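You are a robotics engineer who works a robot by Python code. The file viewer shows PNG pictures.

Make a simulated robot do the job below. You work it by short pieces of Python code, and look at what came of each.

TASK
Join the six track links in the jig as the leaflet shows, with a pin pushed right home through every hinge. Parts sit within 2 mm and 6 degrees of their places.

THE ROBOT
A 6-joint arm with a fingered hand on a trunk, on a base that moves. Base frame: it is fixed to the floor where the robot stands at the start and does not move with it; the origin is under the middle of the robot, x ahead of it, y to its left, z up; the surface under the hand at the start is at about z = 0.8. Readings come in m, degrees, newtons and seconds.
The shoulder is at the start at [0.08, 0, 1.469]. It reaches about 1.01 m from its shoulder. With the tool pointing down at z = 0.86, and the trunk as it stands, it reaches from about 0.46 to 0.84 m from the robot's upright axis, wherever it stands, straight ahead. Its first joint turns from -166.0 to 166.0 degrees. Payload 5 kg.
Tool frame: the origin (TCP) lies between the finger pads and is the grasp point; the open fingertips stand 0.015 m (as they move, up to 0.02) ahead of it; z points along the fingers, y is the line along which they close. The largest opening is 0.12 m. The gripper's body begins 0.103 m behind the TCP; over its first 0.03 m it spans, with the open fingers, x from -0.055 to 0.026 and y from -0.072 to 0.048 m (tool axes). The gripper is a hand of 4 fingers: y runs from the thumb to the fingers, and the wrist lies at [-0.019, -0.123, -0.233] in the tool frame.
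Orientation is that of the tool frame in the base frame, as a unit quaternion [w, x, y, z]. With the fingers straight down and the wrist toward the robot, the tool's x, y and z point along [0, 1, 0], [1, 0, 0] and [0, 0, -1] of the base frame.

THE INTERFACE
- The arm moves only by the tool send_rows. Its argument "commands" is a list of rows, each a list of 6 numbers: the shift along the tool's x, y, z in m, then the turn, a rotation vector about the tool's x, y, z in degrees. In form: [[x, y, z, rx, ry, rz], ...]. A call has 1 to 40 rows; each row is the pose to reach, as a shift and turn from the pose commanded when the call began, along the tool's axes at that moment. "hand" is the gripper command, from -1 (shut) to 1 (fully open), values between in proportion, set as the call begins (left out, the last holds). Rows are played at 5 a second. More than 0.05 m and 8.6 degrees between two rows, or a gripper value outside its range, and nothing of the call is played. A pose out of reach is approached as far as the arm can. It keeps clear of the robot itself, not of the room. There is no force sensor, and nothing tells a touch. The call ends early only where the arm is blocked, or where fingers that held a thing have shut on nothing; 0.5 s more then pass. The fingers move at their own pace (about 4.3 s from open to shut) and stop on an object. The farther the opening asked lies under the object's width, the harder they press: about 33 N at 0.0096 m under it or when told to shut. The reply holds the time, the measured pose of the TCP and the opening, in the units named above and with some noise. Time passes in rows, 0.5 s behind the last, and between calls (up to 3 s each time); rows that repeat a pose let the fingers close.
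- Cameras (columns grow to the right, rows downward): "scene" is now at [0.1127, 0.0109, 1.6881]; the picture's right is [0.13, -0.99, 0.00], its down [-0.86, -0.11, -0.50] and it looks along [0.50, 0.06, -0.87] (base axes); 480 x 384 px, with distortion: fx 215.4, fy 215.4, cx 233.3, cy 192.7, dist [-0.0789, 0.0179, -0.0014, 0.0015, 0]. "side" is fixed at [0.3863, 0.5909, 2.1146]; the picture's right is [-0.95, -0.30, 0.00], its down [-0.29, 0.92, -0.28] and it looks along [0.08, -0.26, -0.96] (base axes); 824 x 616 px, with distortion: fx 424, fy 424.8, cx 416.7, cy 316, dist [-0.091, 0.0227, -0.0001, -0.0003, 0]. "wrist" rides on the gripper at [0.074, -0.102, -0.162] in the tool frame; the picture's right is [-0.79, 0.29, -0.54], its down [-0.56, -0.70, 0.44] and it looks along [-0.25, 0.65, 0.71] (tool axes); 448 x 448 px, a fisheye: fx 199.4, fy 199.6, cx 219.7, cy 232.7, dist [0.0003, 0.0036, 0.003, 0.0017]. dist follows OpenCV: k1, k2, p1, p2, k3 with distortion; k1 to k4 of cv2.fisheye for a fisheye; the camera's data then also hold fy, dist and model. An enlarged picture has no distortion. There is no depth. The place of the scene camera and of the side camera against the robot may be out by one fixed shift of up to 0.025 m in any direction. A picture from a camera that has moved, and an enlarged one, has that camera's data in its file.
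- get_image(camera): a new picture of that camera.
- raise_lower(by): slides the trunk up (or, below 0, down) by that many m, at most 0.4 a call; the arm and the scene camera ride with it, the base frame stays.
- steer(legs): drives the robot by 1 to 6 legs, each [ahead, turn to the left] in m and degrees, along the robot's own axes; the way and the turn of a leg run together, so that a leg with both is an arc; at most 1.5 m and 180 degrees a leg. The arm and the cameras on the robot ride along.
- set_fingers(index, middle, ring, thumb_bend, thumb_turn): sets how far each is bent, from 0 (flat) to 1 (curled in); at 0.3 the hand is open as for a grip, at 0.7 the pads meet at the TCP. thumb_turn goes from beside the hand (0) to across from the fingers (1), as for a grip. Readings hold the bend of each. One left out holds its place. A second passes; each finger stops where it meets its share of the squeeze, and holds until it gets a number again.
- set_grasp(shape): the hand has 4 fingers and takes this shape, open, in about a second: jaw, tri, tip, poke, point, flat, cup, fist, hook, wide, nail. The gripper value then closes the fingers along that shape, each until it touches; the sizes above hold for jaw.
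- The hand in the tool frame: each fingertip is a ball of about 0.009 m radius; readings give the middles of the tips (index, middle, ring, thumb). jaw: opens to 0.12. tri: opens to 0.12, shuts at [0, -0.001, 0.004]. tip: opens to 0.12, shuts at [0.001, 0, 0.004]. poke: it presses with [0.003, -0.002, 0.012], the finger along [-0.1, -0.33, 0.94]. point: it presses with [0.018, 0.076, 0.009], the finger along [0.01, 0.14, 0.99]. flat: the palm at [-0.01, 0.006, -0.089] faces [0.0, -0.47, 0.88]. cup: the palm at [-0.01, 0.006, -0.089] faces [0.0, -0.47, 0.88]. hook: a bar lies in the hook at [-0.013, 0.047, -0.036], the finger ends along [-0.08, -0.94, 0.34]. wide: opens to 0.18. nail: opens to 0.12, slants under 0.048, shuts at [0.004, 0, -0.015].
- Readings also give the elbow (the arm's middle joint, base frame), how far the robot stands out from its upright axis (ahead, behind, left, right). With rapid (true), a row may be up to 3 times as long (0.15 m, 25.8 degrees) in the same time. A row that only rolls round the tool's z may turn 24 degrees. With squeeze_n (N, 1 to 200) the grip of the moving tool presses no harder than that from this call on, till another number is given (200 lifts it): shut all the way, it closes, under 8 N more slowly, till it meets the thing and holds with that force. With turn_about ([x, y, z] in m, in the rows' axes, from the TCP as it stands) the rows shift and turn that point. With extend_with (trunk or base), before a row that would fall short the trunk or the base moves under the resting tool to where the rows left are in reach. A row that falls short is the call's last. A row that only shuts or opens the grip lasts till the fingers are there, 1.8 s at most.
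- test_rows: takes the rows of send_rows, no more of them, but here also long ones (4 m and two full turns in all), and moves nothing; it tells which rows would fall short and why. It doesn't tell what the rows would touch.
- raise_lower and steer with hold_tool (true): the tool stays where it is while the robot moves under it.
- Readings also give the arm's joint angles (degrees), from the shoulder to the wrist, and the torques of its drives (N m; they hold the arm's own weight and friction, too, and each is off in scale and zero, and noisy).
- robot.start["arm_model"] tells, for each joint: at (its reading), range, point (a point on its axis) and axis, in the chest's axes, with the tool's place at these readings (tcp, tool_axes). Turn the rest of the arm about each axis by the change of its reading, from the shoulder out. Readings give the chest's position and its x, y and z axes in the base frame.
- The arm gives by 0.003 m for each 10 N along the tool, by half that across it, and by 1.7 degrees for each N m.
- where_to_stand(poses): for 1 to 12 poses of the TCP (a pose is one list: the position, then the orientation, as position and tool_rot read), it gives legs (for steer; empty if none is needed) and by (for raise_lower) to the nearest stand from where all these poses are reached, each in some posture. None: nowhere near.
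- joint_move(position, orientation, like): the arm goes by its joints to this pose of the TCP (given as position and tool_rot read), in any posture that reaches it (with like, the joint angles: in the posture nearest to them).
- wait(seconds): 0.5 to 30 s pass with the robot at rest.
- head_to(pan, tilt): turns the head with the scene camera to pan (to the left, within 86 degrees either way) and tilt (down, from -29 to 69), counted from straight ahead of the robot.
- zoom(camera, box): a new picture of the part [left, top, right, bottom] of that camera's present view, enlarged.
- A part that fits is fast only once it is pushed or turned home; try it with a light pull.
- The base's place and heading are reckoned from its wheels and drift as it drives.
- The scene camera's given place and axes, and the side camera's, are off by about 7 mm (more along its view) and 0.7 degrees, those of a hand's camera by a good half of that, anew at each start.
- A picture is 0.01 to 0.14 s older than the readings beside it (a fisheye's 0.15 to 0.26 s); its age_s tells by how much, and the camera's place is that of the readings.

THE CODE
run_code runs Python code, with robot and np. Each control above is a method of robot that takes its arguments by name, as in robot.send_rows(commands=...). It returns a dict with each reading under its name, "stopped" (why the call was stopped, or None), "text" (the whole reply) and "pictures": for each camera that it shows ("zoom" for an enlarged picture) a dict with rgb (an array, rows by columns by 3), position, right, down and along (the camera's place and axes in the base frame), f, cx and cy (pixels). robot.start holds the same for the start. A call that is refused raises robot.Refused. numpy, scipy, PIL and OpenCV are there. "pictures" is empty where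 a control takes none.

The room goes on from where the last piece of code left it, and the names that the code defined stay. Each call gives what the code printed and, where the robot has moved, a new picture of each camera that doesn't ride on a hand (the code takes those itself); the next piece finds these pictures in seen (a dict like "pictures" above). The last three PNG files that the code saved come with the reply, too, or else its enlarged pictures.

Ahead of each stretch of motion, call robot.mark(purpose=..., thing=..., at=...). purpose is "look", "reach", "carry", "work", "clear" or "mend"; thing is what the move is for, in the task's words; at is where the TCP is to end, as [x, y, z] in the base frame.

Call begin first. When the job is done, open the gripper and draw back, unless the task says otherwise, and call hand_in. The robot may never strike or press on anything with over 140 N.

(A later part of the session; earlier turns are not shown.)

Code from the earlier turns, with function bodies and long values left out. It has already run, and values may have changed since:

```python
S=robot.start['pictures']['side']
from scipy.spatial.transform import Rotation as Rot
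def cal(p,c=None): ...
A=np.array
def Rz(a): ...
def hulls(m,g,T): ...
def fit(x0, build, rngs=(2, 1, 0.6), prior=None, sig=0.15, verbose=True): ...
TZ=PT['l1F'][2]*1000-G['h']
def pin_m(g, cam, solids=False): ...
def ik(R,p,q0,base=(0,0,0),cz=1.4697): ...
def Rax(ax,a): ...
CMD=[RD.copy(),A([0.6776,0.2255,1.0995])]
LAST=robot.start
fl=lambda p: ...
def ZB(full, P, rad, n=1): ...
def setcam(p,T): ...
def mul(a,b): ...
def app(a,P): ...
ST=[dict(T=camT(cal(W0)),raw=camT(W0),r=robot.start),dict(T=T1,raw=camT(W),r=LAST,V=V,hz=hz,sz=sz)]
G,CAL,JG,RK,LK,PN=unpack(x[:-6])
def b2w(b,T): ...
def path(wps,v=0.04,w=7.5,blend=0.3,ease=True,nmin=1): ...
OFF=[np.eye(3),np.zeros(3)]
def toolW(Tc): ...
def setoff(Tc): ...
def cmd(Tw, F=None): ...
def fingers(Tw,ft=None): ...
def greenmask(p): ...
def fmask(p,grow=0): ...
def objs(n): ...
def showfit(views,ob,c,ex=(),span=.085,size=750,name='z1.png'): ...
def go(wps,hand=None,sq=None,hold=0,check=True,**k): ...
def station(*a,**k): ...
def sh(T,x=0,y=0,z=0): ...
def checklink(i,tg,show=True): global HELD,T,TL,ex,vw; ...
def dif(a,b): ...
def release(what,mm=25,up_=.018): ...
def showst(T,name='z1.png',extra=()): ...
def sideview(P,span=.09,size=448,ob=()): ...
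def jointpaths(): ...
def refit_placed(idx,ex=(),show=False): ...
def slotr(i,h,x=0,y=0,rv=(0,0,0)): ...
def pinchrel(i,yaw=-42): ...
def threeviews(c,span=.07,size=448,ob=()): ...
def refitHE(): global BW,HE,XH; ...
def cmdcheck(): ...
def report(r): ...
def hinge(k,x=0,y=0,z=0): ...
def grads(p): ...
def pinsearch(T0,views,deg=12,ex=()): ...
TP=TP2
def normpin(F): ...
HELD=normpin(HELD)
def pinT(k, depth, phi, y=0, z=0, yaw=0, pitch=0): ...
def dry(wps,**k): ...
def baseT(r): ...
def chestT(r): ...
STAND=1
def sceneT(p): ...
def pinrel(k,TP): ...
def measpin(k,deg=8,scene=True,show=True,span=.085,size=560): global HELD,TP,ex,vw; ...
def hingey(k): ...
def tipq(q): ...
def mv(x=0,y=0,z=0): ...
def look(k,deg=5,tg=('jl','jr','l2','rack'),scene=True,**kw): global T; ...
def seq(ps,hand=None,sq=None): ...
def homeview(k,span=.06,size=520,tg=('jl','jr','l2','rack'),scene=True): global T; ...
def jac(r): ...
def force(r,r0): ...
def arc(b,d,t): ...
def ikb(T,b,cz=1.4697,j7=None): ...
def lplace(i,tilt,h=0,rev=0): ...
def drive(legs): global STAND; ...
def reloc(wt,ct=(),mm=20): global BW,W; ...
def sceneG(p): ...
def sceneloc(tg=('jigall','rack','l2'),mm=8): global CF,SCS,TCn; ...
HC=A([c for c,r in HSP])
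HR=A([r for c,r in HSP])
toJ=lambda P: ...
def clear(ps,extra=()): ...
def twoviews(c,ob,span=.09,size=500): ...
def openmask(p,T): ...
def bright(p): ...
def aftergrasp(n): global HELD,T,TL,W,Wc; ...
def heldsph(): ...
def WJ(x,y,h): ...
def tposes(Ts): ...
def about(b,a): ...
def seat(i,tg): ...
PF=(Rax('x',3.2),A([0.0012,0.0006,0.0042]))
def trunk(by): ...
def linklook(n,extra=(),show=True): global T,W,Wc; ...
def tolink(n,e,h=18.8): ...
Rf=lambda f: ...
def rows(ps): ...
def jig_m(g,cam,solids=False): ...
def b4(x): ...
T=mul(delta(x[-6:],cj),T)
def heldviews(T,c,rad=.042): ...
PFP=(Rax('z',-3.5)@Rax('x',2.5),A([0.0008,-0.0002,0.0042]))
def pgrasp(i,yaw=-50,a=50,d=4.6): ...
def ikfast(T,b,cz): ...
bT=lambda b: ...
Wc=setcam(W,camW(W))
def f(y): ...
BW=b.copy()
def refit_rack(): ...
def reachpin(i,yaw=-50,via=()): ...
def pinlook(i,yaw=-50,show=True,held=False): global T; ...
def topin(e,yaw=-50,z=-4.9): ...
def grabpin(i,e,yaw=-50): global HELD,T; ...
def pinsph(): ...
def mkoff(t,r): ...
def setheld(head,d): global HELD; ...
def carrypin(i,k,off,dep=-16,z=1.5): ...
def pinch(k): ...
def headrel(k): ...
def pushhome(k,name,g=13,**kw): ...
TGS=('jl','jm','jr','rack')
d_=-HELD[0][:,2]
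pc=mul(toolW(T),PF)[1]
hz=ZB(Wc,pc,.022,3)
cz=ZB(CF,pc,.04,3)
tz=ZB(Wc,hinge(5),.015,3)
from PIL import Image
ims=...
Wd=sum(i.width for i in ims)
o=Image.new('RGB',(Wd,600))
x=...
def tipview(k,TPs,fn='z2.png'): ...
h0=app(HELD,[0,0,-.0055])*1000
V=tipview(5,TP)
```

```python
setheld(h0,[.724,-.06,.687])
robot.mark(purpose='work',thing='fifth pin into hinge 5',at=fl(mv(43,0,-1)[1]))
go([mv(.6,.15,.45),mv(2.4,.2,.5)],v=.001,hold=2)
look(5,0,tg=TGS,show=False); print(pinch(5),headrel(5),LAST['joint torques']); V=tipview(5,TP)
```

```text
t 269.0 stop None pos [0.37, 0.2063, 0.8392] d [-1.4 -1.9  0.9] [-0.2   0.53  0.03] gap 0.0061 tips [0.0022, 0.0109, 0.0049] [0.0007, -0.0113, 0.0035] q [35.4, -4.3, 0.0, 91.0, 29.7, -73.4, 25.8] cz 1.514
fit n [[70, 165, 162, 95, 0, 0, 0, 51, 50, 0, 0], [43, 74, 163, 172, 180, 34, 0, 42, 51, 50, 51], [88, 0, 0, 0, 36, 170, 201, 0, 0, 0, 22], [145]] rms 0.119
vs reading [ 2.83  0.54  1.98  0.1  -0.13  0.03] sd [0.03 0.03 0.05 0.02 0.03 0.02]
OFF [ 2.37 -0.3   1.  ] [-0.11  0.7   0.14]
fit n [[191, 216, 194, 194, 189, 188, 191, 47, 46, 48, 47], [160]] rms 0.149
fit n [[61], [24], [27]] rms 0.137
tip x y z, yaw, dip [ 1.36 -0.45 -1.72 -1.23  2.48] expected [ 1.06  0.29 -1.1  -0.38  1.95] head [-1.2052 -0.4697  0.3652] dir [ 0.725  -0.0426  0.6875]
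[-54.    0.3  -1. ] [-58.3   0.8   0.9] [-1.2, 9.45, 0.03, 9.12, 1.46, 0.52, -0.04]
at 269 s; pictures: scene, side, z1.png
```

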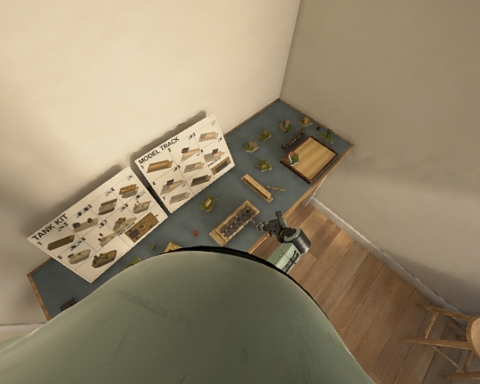

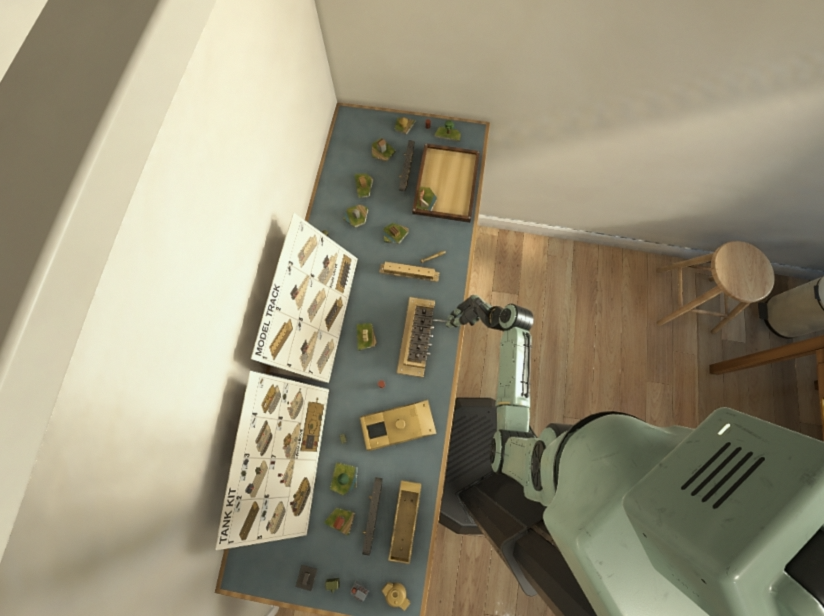

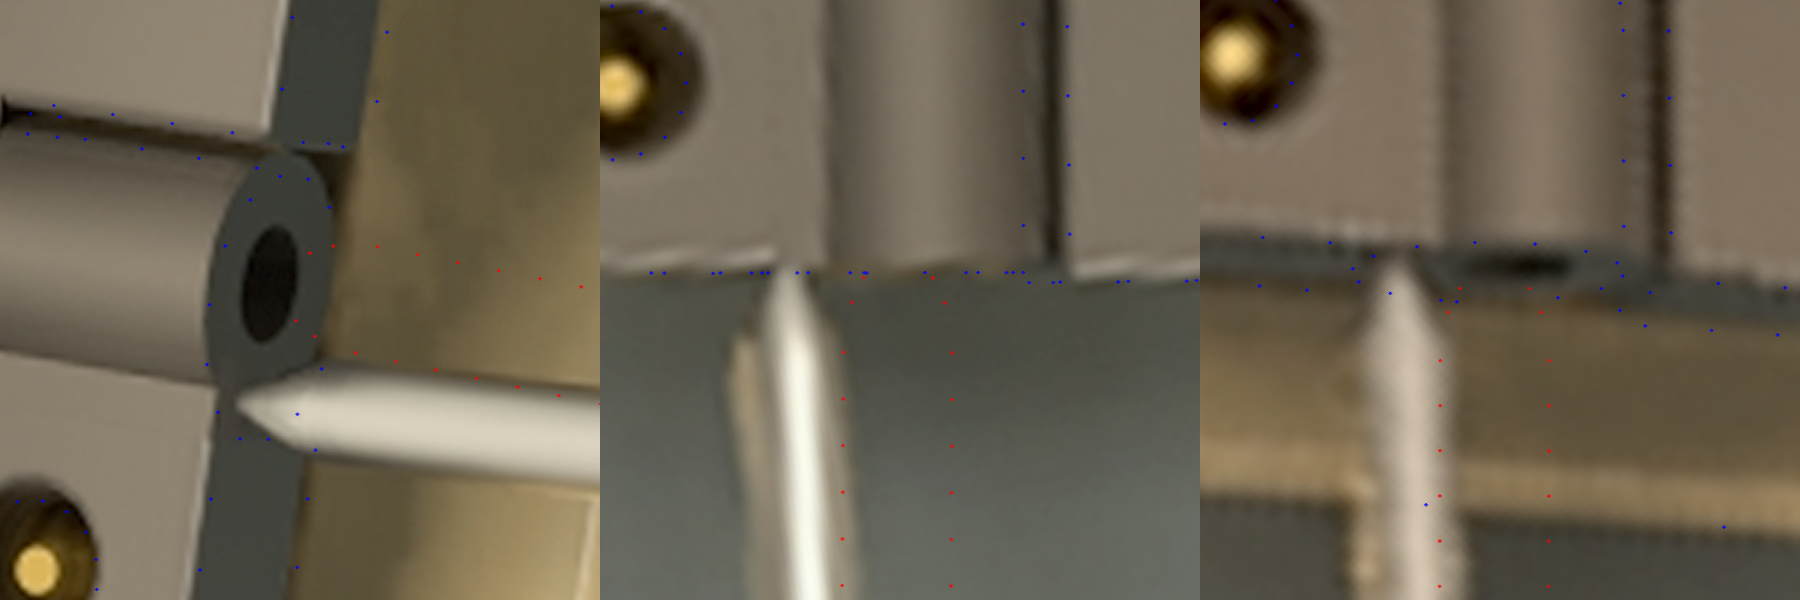

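```python
setheld([-1.8,-.2,-.5],[.722,-.135,.678]); measpin(5,2,show=False); measpin(5,0); print(pinch(5),headrel(5))
def gripview(fn='z2.png'):
    pc=mul(toolW(T),PF)[1]
    hz=ZB(Wc,pc,.022,3); sz=ZB(cal(S),pc,.05,3); cz=ZB(CF,pc,.04,3)
    ims=[Image.fromarray(np.clip(p['rgb']*g,0,255).astype(np.uint8)).resize((int(600*p['rgb'].shape[1]/p['rgb'].shape[0]),600),Image.LANCZOS) for p,g in ((hz,1.3),(sz,1))]
    o=Image.new('RGB',(sum(i.width for i in ims),600)); x=0
    for i in ims: o.paste(i,(x,0)); x+=i.width
    o.save(fn)
gripview()
for s in ST[-6:]: print(s['r']['fingertips'][0],s['r']['fingertips'][3],s['r']['bend'],s['r']['finger_gap'],s['r']['joint torques'])
```

```text
fit n [[83], [46], [44]] rms 0.125
tip x y z, yaw, dip [ 0.27  4.04 -1.43  3.45  1.92] expected [ 0.3   3.75  1.66  3.08 -0.66] head [-1.9501  0.0985 -0.26  ] dir [ 0.6951 -0.116   0.7095]
fit n [[89], [45], [44]] rms 0.118
tip x y z, yaw, dip [ 0.28  4.1  -1.23  3.55  1.51] expected [ 0.27  4.04 -1.43  3.45  1.92] head [-2.0567  0.2592 -0.1285] dir [ 0.6984 -0.1213  0.7054]
[-54.    0.3  -1. ] [-59.3   0.4   0.3]
[0.002, 0.0108, 0.005] [0.0003, -0.0114, 0.0026] [0.68, 0.97, 0.98, 0.68, 1.0] 0.0055 [-0.66, 15.68, -0.03, 9.64, -1.22, 0.86, 0.12]
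[0.002, 0.0108, 0.005] [0.001, -0.0126, 0.0023] [0.68, 1.0, 1.0, 0.68, 1.0] 0.006 [-1.18, 9.09, -0.09, 8.9, 1.09, 0.59, -0.06]
[0.002, 0.0108, 0.005] [0.001, -0.0126, 0.0023] [0.68, 1.0, 1.0, 0.68, 1.0] 0.006 [-0.49, 9.46, -0.1, 9.24, 1.08, 0.61, -0.05]
[0.0022, 0.0109, 0.0049] [0.0016, -0.012, 0.0032] [0.68, 1.0, 1.0, 0.68, 1.0] 0.0067 [-1.94, 10.17, -0.03, 8.92, 1.92, 0.47, 0.01]
[0.0022, 0.0109, 0.0049] [0.0016, -0.012, 0.0032] [0.68, 1.0, 1.0, 0.68, 1.0] 0.006 [-0.5, 9.35, -0.01, 9.49, 1.04, 0.59, -0.05]
[0.0022, 0.0109, 0.0049] [0.0007, -0.0113, 0.0035] [0.68, 1.0, 1.0, 0.68, 1.0] 0.0061 [-1.2, 9.45, 0.03, 9.12, 1.46, 0.52, -0.04]
at 269 s; pictures: z1.png, z2.png
```

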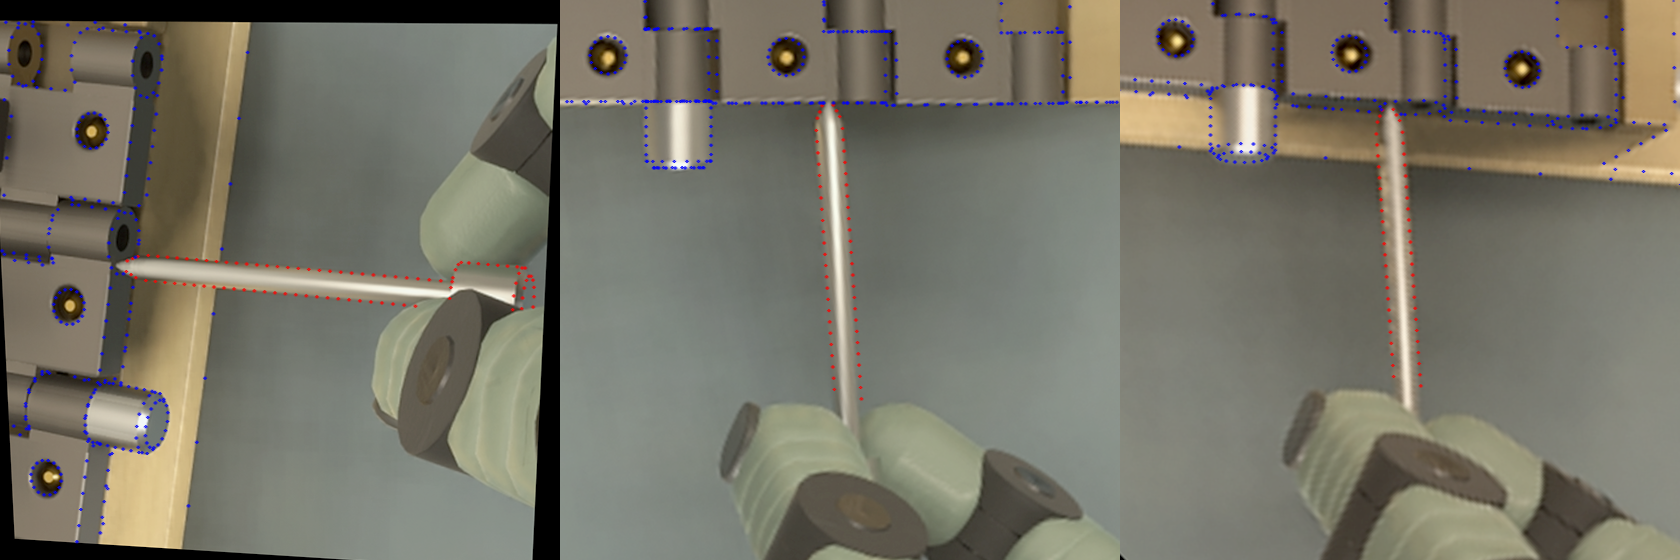

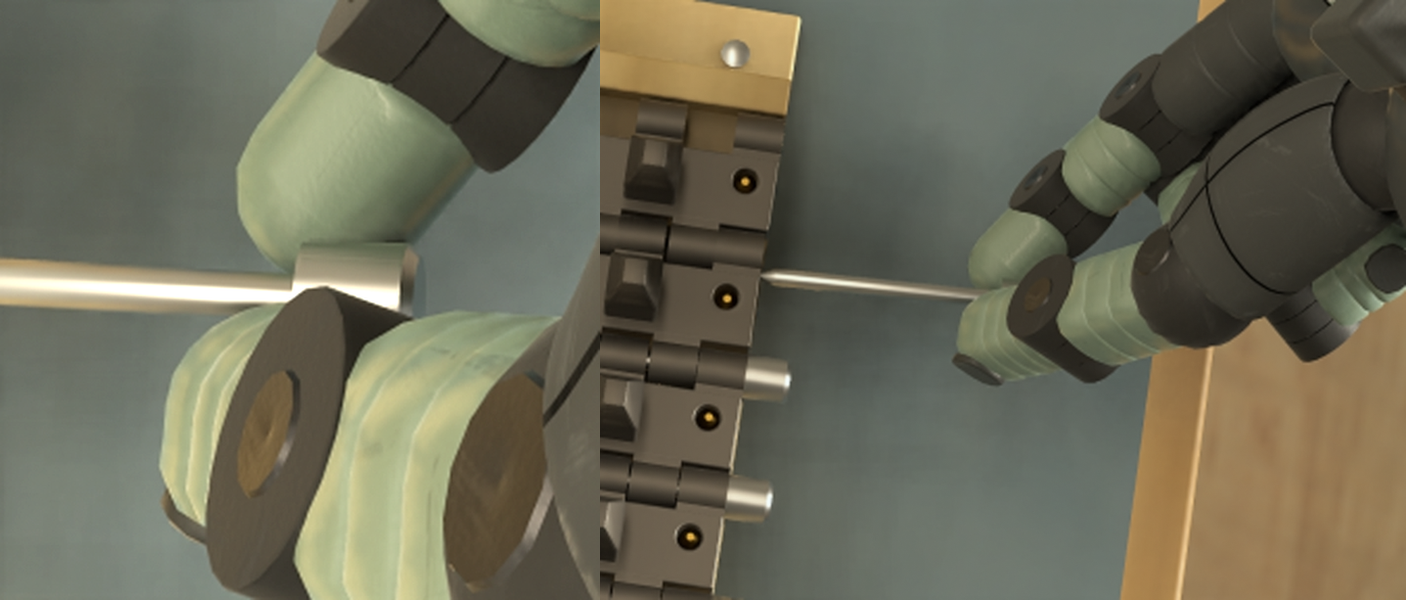

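```python
robot.mark(purpose='mend',thing='fifth pin, tip back in line with hinge 5',at=fl(mv(-2.3,-.8,.8)[1]))
go([mv(-2.3,-.8,.8)],v=.001,hold=2)
setheld([-1.5,-.3,-.1],[.724,-.07,.686])
look(5,4,tg=TGS,show=False); print(pinch(5),headrel(5),LAST['joint torques']); V=tipview(5,TP); gripview()
```

```text
t 270.5 stop None pos [0.3697, 0.2049, 0.8402] d [ 0.4 -2.1  1.1] [-0.2   0.53  0.03] gap 0.0061 tips [0.0022, 0.0109, 0.0049] [0.0012, -0.0121, 0.003] q [35.7, -4.0, 0.0, 90.9, 29.7, -73.7, 25.6] cz 1.514
fit n [[71, 162, 162, 95, 0, 0, 0, 50, 50, 0, 0], [43, 76, 163, 171, 178, 33, 0, 40, 51, 50, 52], [86, 0, 0, 0, 33, 162, 191, 0, 0, 0, 22], [146]] rms 0.121
vs reading [ 0.63  1.24  2.31  0.03 -0.01  0.07] sd [0.03 0.03 0.05 0.02 0.04 0.02]
OFF [ 3.73 -1.24  1.01] [-0.1   0.67  0.14]
fit n [[187, 220, 195, 194, 187, 182, 190, 45, 48, 48, 48], [168]] rms 0.147
fit n [[87], [55], [52]] rms 0.118
tip x y z, yaw, dip [-0.54  1.95  1.58  3.19  0.12] expected [-0.25 -1.23  0.09  0.07  1.57] head [-1.6448 -0.2105 -0.2623] dir [ 0.7139 -0.1291  0.6883]
[-55.1  -1.6  -0.1] [-60.2  -1.4   1.7] [-0.48, 9.47, -0.09, 9.29, 1.02, 0.63, -0.05]
at 271 s; pictures: scene, side, z1.png, z2.png
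```

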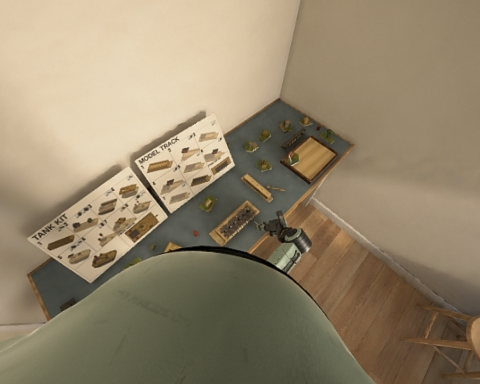

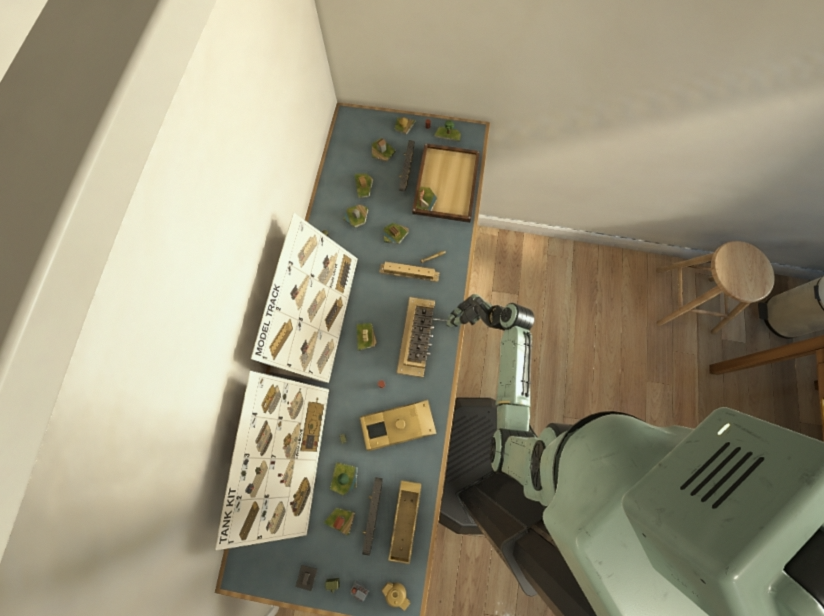

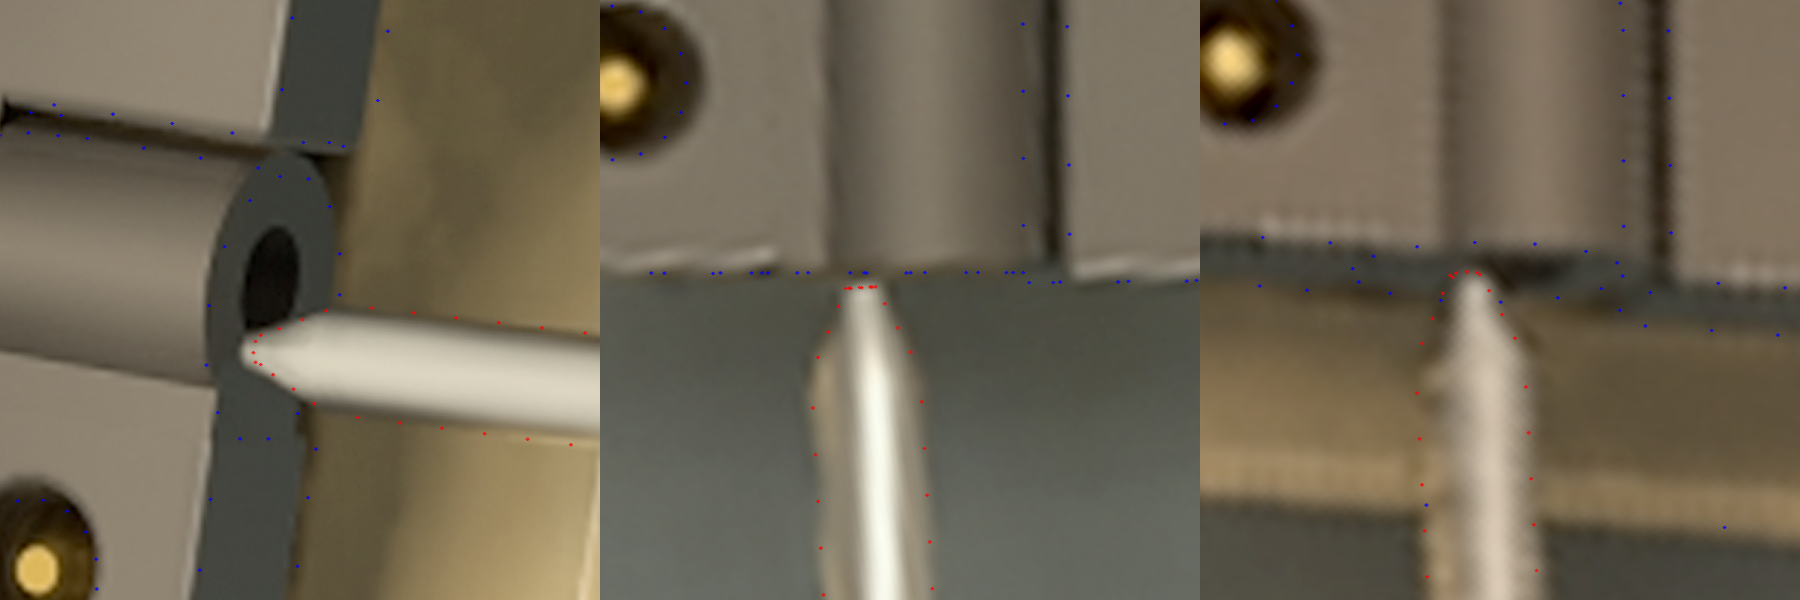

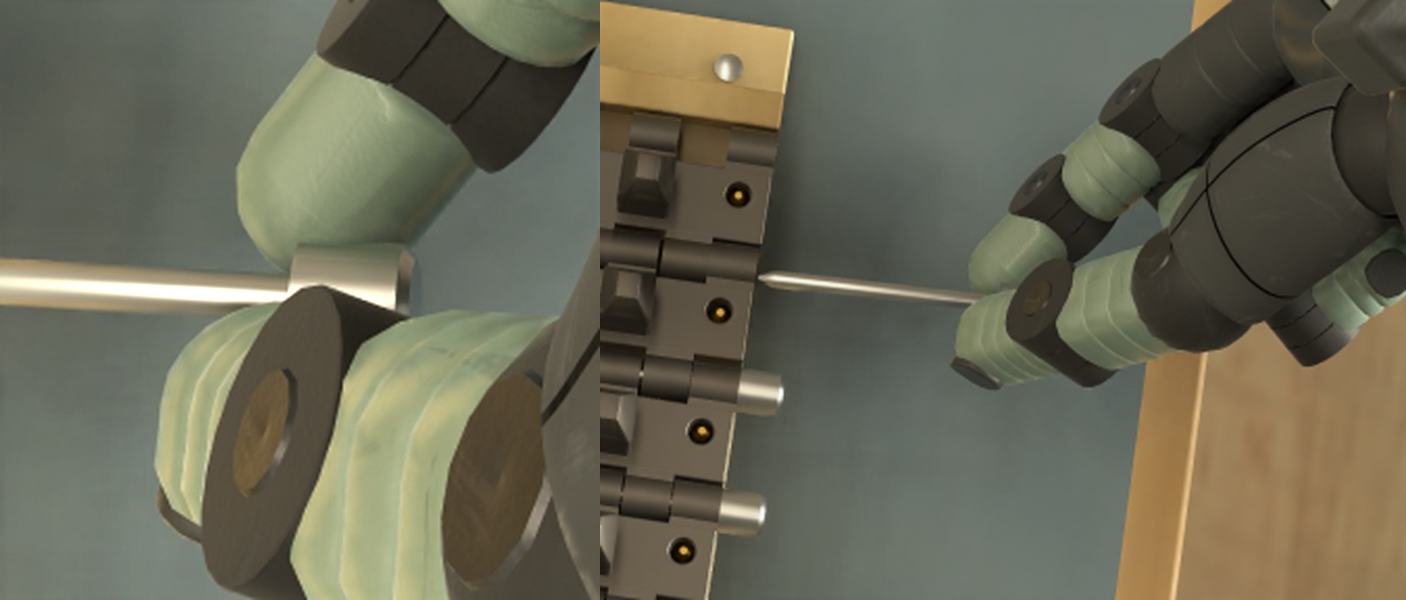

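```python
robot.mark(purpose='work',thing='fifth pin into hinge 5',at=fl(mv(43,1,-2)[1]))
go([mv(-.2,-2.4,-1.9),mv(2.8,-2.4,-1.9)],v=.001,blend=.1,hold=2)
look(5,3,tg=TGS,show=False); print(pinch(5),headrel(5),LAST['joint torques']); V=tipview(5,TP)
```

```text
t 273.1 stop stopped in row 11: the held thing left the tool; the commanded pose is now the measured one pos [0.3729, 0.2049, 0.8375] d [ 0.4 -0.2  0.3] [-0.2   0.53  0.03] gap 0.0 tips [0.0032, 0.008, 0.0056] [0.0002, -0.0089, 0.0042] q [35.2, -3.7, 0.0, 90.2, 29.7, -73.1, 25.8] cz 1.514
time_s: 273.1
position: [0.3729, 0.2049, 0.8375]
tool_rot: [-0.278, 0.907, -0.061, 0.311]
finger_gap: 0.0
shape: tip
bend: [0.68, 0.93, 0.95, 0.7, 1.0]
fingertips: [[0.0032, 0.008, 0.0056], [-0.0117, -0.0036, -0.0556], [-0.0329, -0.0078, -0.0649], [0.0002, -0.0089, 0.0042]]
joint angles: [35.2, -3.7, 0.0, 90.2, 29.7, -73.1, 25.8]
joint torques: [-0.46, 9.92, 0.1, 9.1, 1.01, 0.61, -0.1]
elbow: [0.1396, 0.5326, 1.1071]
joints allow a turn about the tool's z of: [120.0, -90.0]
trunk travel left (down, up): [-0.794, 0.046]
robot x, y, heading: [0.0792, 0.599, -42.1]
stands out: [0.522, 0.296, 0.338, 0.338]
chest position: [0.076, 0.5985, 1.514]
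chest axes: [[0.7399, -0.6727, 0.0], [0.6727, 0.7399, 0.0], [0.0, 0.0, 1.0]]
head pan, tilt: [7.4, 60.0]
stopped in row 11: the held thing left the tool; the commanded pose is now the measured one
Traceback (most recent call last):
  File "code161", line 2, in <module>
    go([mv(-.2,-2.4,-1.9),mv(2.8,-2.4,-1.9)],v=.001,blend=.1,hold=2)
    ~~^^^^^^^^^^^^^^^^^^^^^^^^^^^^^^^^^^^^^^^^^^^^^^^^^^^^^^^^^^^^^^
  File "code31", line 16, in go
    if r['stopped']: print(r['text']); raise RuntimeError('stopped')
                                       ^^^^^^^^^^^^^^^^^^^^^^^^^^^^^
RuntimeError: stopped
at 273 s; pictures: scene, side
```

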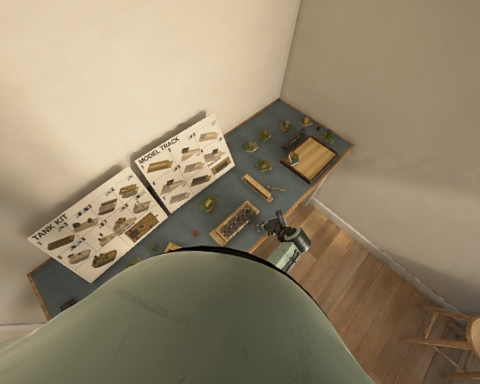

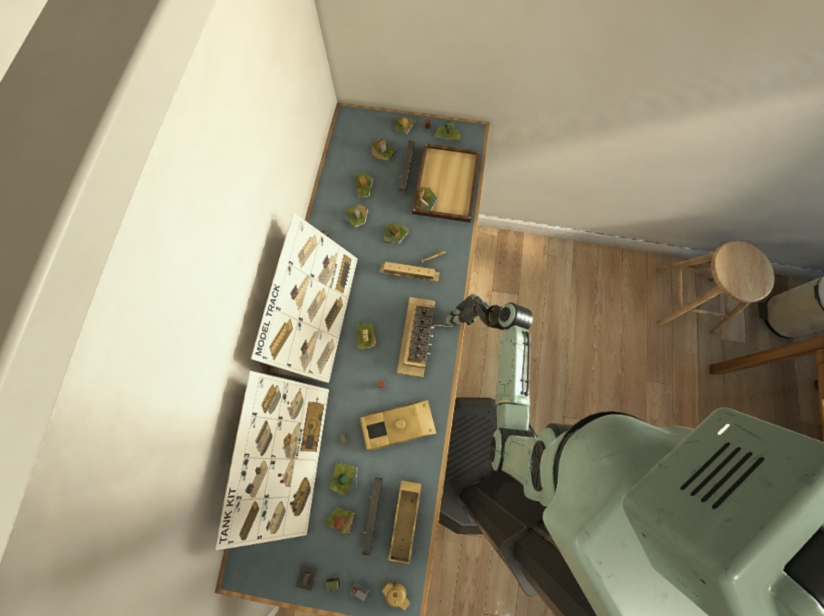

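```python
T=station(list(TGS),hinge(5),mm=3,keep=False); sceneloc()
gripview()
c=hinge(5,-35)+[0,.008,-.008]; hz=ZB(Wc,c,.06,3); cz=ZB(CF,c,.06,3)
ims=[Image.fromarray(np.clip(p['rgb']*g,0,255).astype(np.uint8)).resize((int(750*p['rgb'].shape[1]/p['rgb'].shape[0]),750),Image.LANCZOS) for p,g in ((hz,1.3),(cz,1.2))]
o=Image.new('RGB',(sum(i.width for i in ims),750)); x=0
for i in ims: o.paste(i,(x,0)); x+=i.width
o.save('z1.png')
```

```text
fit n [[71, 165, 163, 110, 0, 0, 0, 51, 51, 17, 0], [44, 67, 162, 169, 186, 43, 0, 31, 51, 50, 51], [87, 0, 0, 0, 31, 163, 195, 0, 0, 0, 14], [145]] rms 0.122
vs reading [ 2.05  2.76  1.88 -0.03 -0.09 -0.01] sd [0.03 0.03 0.05 0.02 0.04 0.02]
OFF [ 3.72 -0.36  0.55] [-0.12  0.7   0.16]
fit n [[191, 217, 193, 195, 189, 186, 190, 43, 46, 49, 48], [165]] rms 0.149
at 273 s; pictures: z2.png, z1.png
```

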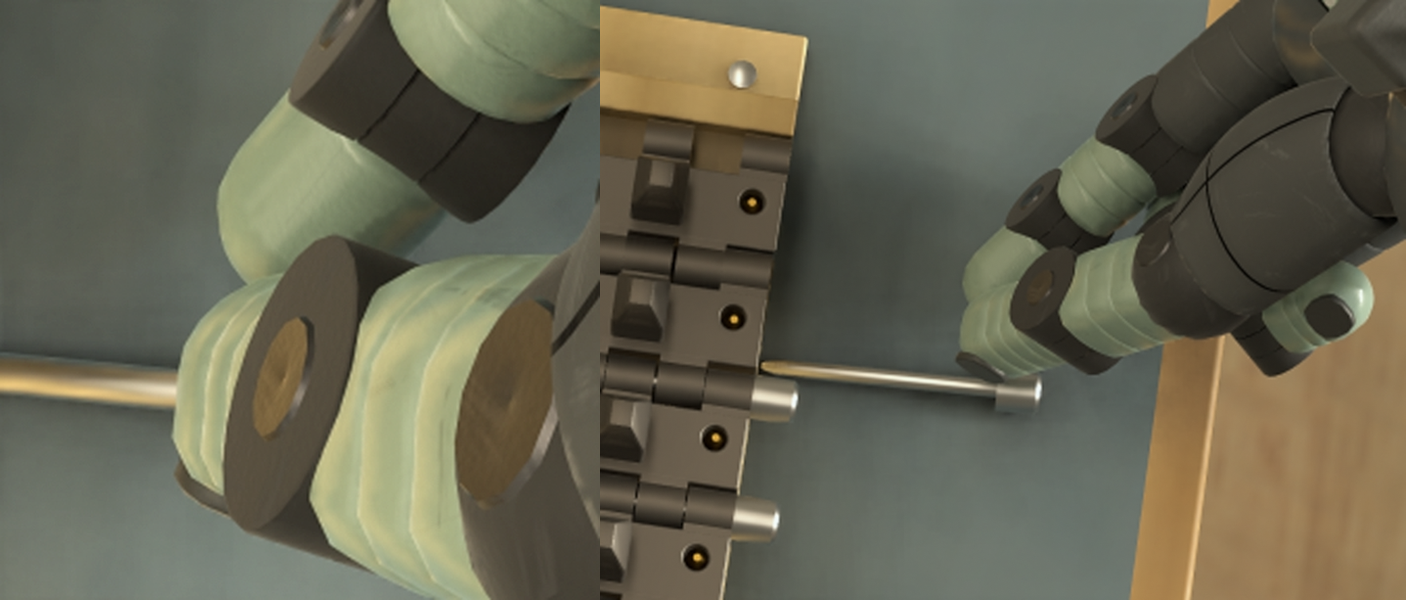

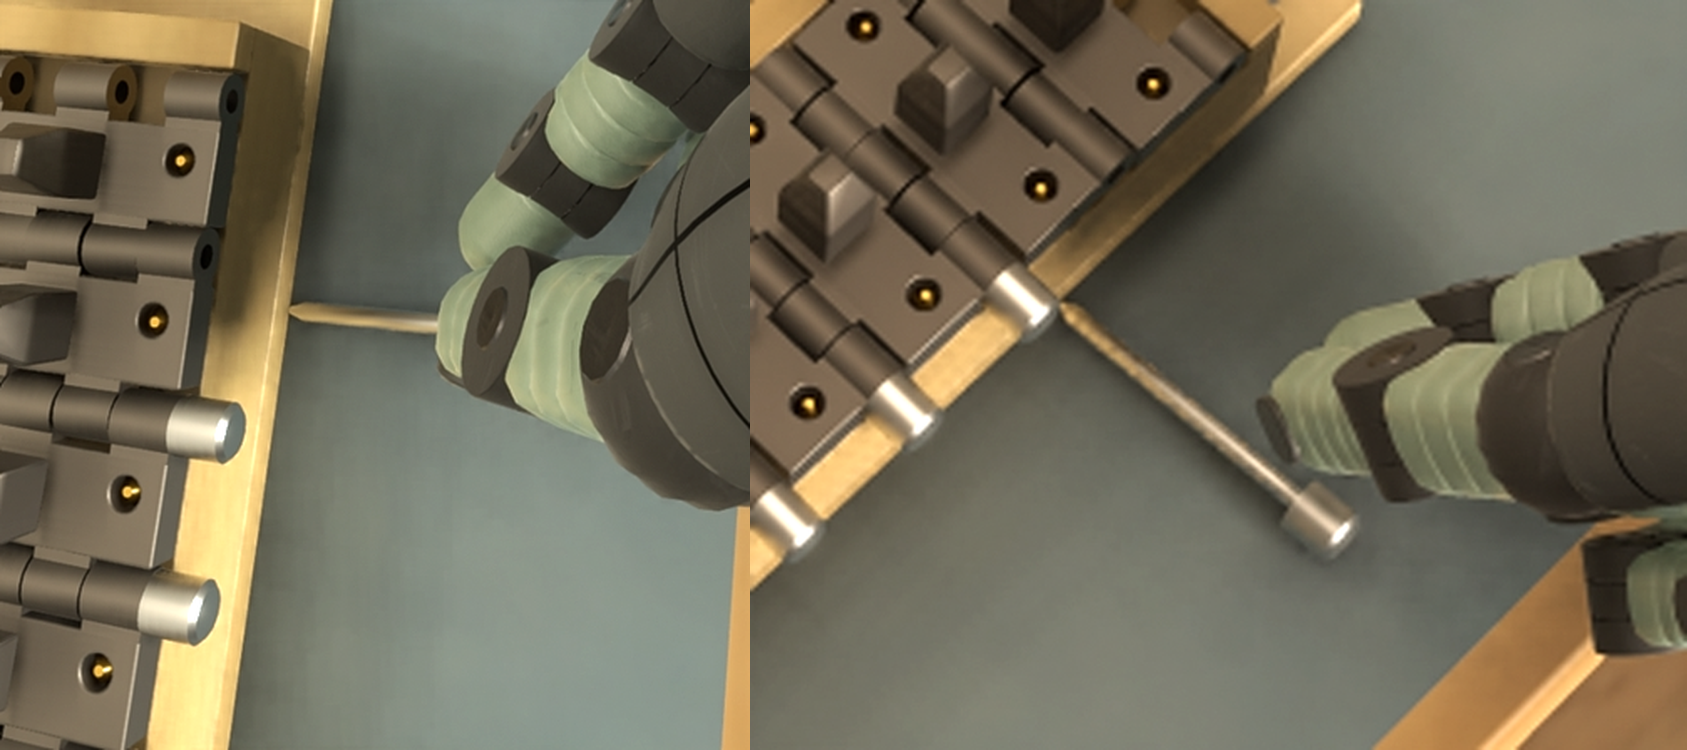

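```python
print(PF,PFP,TZ)
def lying(x):
    # tip x,y relative to hinge 5's mouth (mm), yaw (deg)
    dip=np.degrees(np.arctan((G['R']-G['r'])/(G['S']-G['tl']))); t0=pinT(5,0,0); tip=app(t0,[0,0,-LP/1000])
    R=Rz(JG[3]+x[2])@Rax('y',dip)@Rz(-JG[3]); p=hinge(5)+Rz(JG[3])@A([x[0],x[1],0])/1000; p[2]=(TZ+G['r']-.15)/1000
    return R@t0[0],p+R@(t0[1]-tip)
LP=np.linalg.norm(pinT(5,0,0)[1]-hinge(5))*1000; print(LP)
def fitlying(x0,wrist=True,scene=True):
    T0=lying(x0); cm=app(T0,[0,0,-.03]); ex=fingers(toolW(T)); oth=[h for m,g,t in objs('jig') for h in hulls(m,g,t)]
    sz=ZB(cal(S),cm,.06,3); sz['mask']=greenmask(sz); vw=[(sz,cal(sz))]
    if wrist: hz=fmask(ZB(Wc,cm,.045,3)); vw=[(hz,setcam(hz,T))]+vw
    if scene: cz=ZB(CF,cm,.05,3); cz['mask']=greenmask(cz); vw.append((cz,setcam(cz,TCn)))
    x=fit(A(x0,float),lambda x:[(p,q,[(pin_m,G,lying(x))],oth+ex) for p,q in vw],rngs=(2.5,1.5,1,.7,.5),prior=lambda x:(x-x0)/5)
    print('lying',x.round(2),pinrel(5,lying(x))); showfit(vw,[(pin_m,G,lying(x))]+objs('jig'),cm,ex,span=.085,size=560); return x
XL=fitlying([-1,9.7,2.])
```

```text
(array([[ 1.    ,  0.    ,  0.    ],
       [ 0.    ,  0.9984, -0.0558],
       [ 0.    ,  0.0558,  0.9984]]), array([0.0012, 0.0006, 0.0042])) (array([[ 0.9981,  0.061 , -0.0027],
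       [-0.061 ,  0.9972, -0.0435],
       [ 0.    ,  0.0436,  0.999 ]]), array([ 0.0008, -0.0002,  0.0042])) 805.4217610495609
65.20462682947196
fit n [[41], [102], [95]] rms 0.131
lying [-0.26 10.38  2.07] [ -0.26  10.38 -36.8    2.07   3.19]
at 273 s; pictures: z1.png
```

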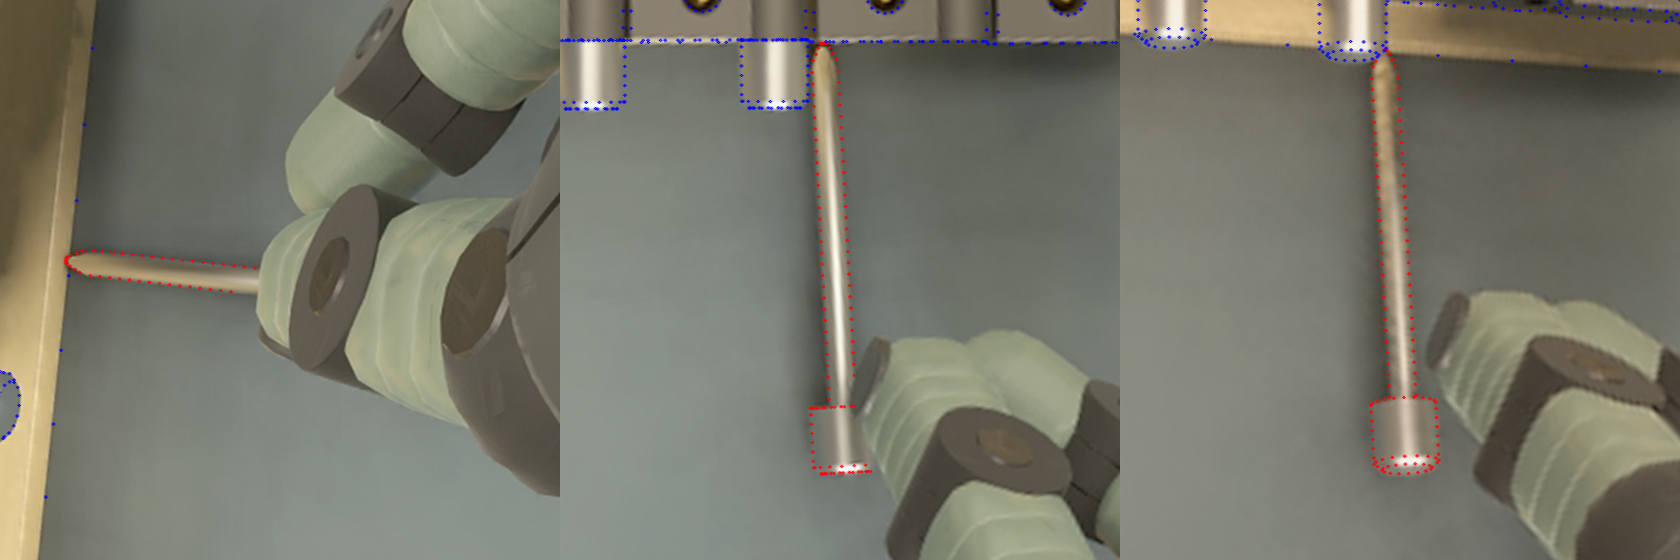

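```python
q_=LAST['tool_rot']; CMD[:]=[Rot.from_quat([q_[1],q_[2],q_[3],q_[0]]).as_matrix(),A(LAST['position'])]
for _ in range(2):
    d_=cmdcheck(); print((d_*1000).round(2)); CMD[1]=CMD[1]+d_.mean(0)
setoff(T)
BALL=A([1.25,-.85,4.0])/1000; LINE=A([1.3,23.3,1.8]); LINE/=np.linalg.norm(LINE)
def tablegrasp(x,a=50,h=9.,ahead=.7):
    Tp=lying(x); dw=-Tp[0][:,2]; lw=np.cross(dw,[0,0,1]); lw/=np.linalg.norm(lw)
    dt=A([np.sin(np.radians(a)),0,np.cos(np.radians(a))]); dt-=LINE*(dt@LINE); dt/=np.linalg.norm(dt)
    R=np.stack([dw,lw,np.cross(dw,lw)],1)@np.stack([dt,LINE,np.cross(dt,LINE)],1).T
    c=app(Tp,[0,0,-(5.2-ahead)/1000]); c[2]=(TZ+h)/1000
    return R,c-R@BALL
I4=(np.eye(3),np.zeros(3))
OFF[:]=mkoff([3.5,-.8,1.],[-.1,.6,.2])
for a in (50,55,60):
    g_=cmd(tablegrasp(XL,a),I4); dry([g_]); clear([g_])
    hh=app(b2w(BW,g_),HC)[:,2]*1000-TZ-HR*1000; print(hh.round(0))
    print(robot.test_rows(commands=rows(path([g_],v=.01,w=5)))['text'])
```

```text
[[-0.43 -0.77  0.92]
 [-0.46 -0.19  0.87]
 [ 0.05 -0.38  0.76]
 [-0.14 -1.13  0.18]]
[[-0.18 -0.15  0.23]
 [-0.22  0.43  0.18]
 [ 0.3   0.24  0.08]
 [ 0.1  -0.51 -0.5 ]]
OFF [ 3.52  0.49 -0.41] [0.09 0.17 0.12]
n 7 min [ 34. -18.  91.  30. -71. -10.] max [ 36.  -5.  94.  46. -35.  24.] end [ 34. -18.  91.  46. -35. -10.] err 0.0
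{'table': (-4, 2)}
[ -2.  -0.  -4.  14.  33.  12.  34.  49.  67.  38.  16.   9.  18.  11.
  56.  66. 163.  98. 120.]
would fall short: row 10 (row 10: the arm would meet the robot's body; short by 0.003 m and 3.0 degrees; the last pose is in reach with the trunk moved by -0.3 m; with extend_with the robot looks for a place from which the rows are in reach)
fingertips at the last pose, as now bent (base frame): [[0.369, 0.208, 0.807], [0.319, 0.215, 0.846], [0.296, 0.217, 0.841], [0.364, 0.224, 0.806]]
n 7 min [ 31. -18.  91.  29. -71.  -0.] max [ 36.  -5.  95.  34. -33.  24.] end [ 31. -18.  94.  34. -33.  -0.] err 0.0
{'table': (-4, 2)}
[ -1.  -0.  -4.  15.  35.  12.  37.  53.  72.  46.  19.  14.  21.  16.
  65.  74. 166. 109. 133.]
would fall short: row 9, 10 (row 9: the arm would meet the robot's body; short by 0.004 m and 4.0 degrees; the last pose is in reach with the trunk moved by -0.3 m; with extend_with the robot looks for a place from which the rows are in reach)
fingertips at the last pose, as now bent (base frame): [[0.369, 0.208, 0.807], [0.322, 0.216, 0.85], [0.3, 0.217, 0.847], [0.364, 0.224, 0.806]]
n 8 min [ 26. -18.  91.  21. -71.  10.] max [ 36.  -5.  97.  29. -33.  24.] end [ 26. -18.  96.  21. -33.  10.] err 0.0
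{'table': (-4, 2)}
[ -1.  -0.  -4.  16.  37.  13.  38.  56.  76.  54.  22.  19.  23.  21.
  73.  82. 166. 118. 144.]
would fall short: row 9, 10 (row 9: the arm would meet the robot's body; short by 0.005 m and 5.0 degrees; the last pose is in reach with the trunk moved by -0.3 m; with extend_with the robot looks for a place from which the rows are in reach)
fingertips at the last pose, as now bent (base frame): [[0.369, 0.208, 0.807], [0.326, 0.217, 0.854], [0.303, 0.218, 0.852], [0.364, 0.224, 0.806]]
at 273 s; pictures: scene, side
```

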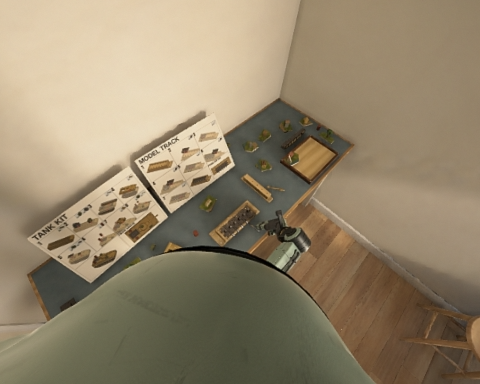

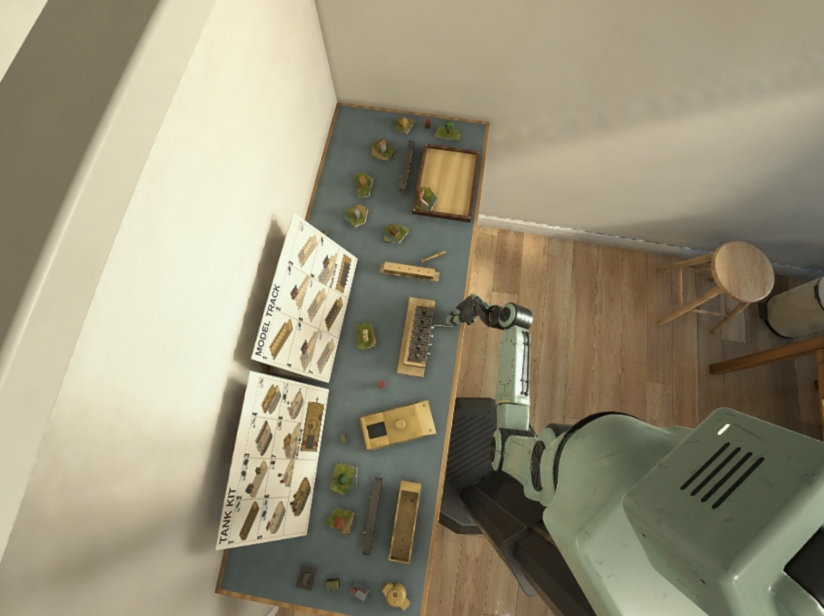

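```python
g_=cmd(tablegrasp(XL,50),I4)
for back in (0,.04,.06,.08):
    b=A(LAST['robot x, y, heading'],float); b[:2]-=back*A([np.cos(np.radians(b[2])),np.sin(np.radians(b[2]))])
    q=A(LAST['joint angles'])
    for R,p in path([(g_[0],g_[1]+[0,0,.02])]): q,e_=ik(R,p,q,base=b,cz=1.514)
    print(back,q.round(0),round(e_,2))
```

```text
0 [ 34. -19.   0.  95.  42. -37.  -6.] 0.0
0.04 [ 29. -14.   0.  92.  37. -35.   1.] 0.0
0.06 [ 27. -12.   0.  90.  35. -34.   5.] 0.0
0.08 [ 26.  -9.   0.  88.  33. -33.   7.] 0.0
at 273 s; pictures: none, as the robot has not moved
```

```python
robot.mark(purpose='mend',thing='pick up the dropped fifth pin',at=fl(g_[1]))
r=robot.steer(legs=[[-.06,0]],hold_tool=True); report(r); STAND+=1; print(r['robot x, y, heading'],r['stopped'])
for _ in range(2):
    d_=cmdcheck(); print((d_*1000).round(2)); CMD[1]=CMD[1]+d_.mean(0)
T=station(list(TGS),hinge(5),mm=6); sceneloc()
XL=fitlying(XL)
```

```text
t 275.2 stop None pos [0.3732, 0.2061, 0.8375] d [ 0.5  1.8 -0.7] [0. 0. 0.] gap 0.0 tips [0.0033, 0.0041, 0.0044] [-0.0013, -0.0113, 0.0035] q [30.2, 3.5, 0.0, 82.1, 28.7, -70.0, 29.9] cz 1.5139
[0.0336, 0.6408, -42.2] None
[[ 0.95  1.42 -0.22]
 [-0.12  1.04 -0.22]
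 [-0.52  1.16 -0.79]
 [ 0.62  1.13 -0.46]]
[[ 0.71  0.23  0.21]
 [-0.35 -0.15  0.21]
 [-1.25 -0.28  0.13]
 [ 0.39 -0.06 -0.04]]
fit n [[71, 162, 162, 98, 0, 0, 0, 49, 51, 4, 0], [44, 70, 164, 168, 187, 36, 0, 36, 49, 50, 50], [87, 0, 0, 0, 35, 166, 195, 0, 0, 0, 20], [146]] rms 0.122
vs reading [ 1.06  1.7   1.63 -0.06 -0.11  0.08] sd [0.03 0.03 0.05 0.02 0.04 0.02]
OFF [ 2.46 -0.1  -0.17] [0.07 0.18 0.1 ]
fit n [[199, 212, 186, 186, 179, 186, 191, 46, 49, 50, 46], [158]] rms 0.147
fit n [[44], [89], [94]] rms 0.124
lying [-0.38 10.29  1.88] [ -0.38  10.29 -36.8    1.88   3.19]
at 278 s; pictures: scene, side, z1.png
```

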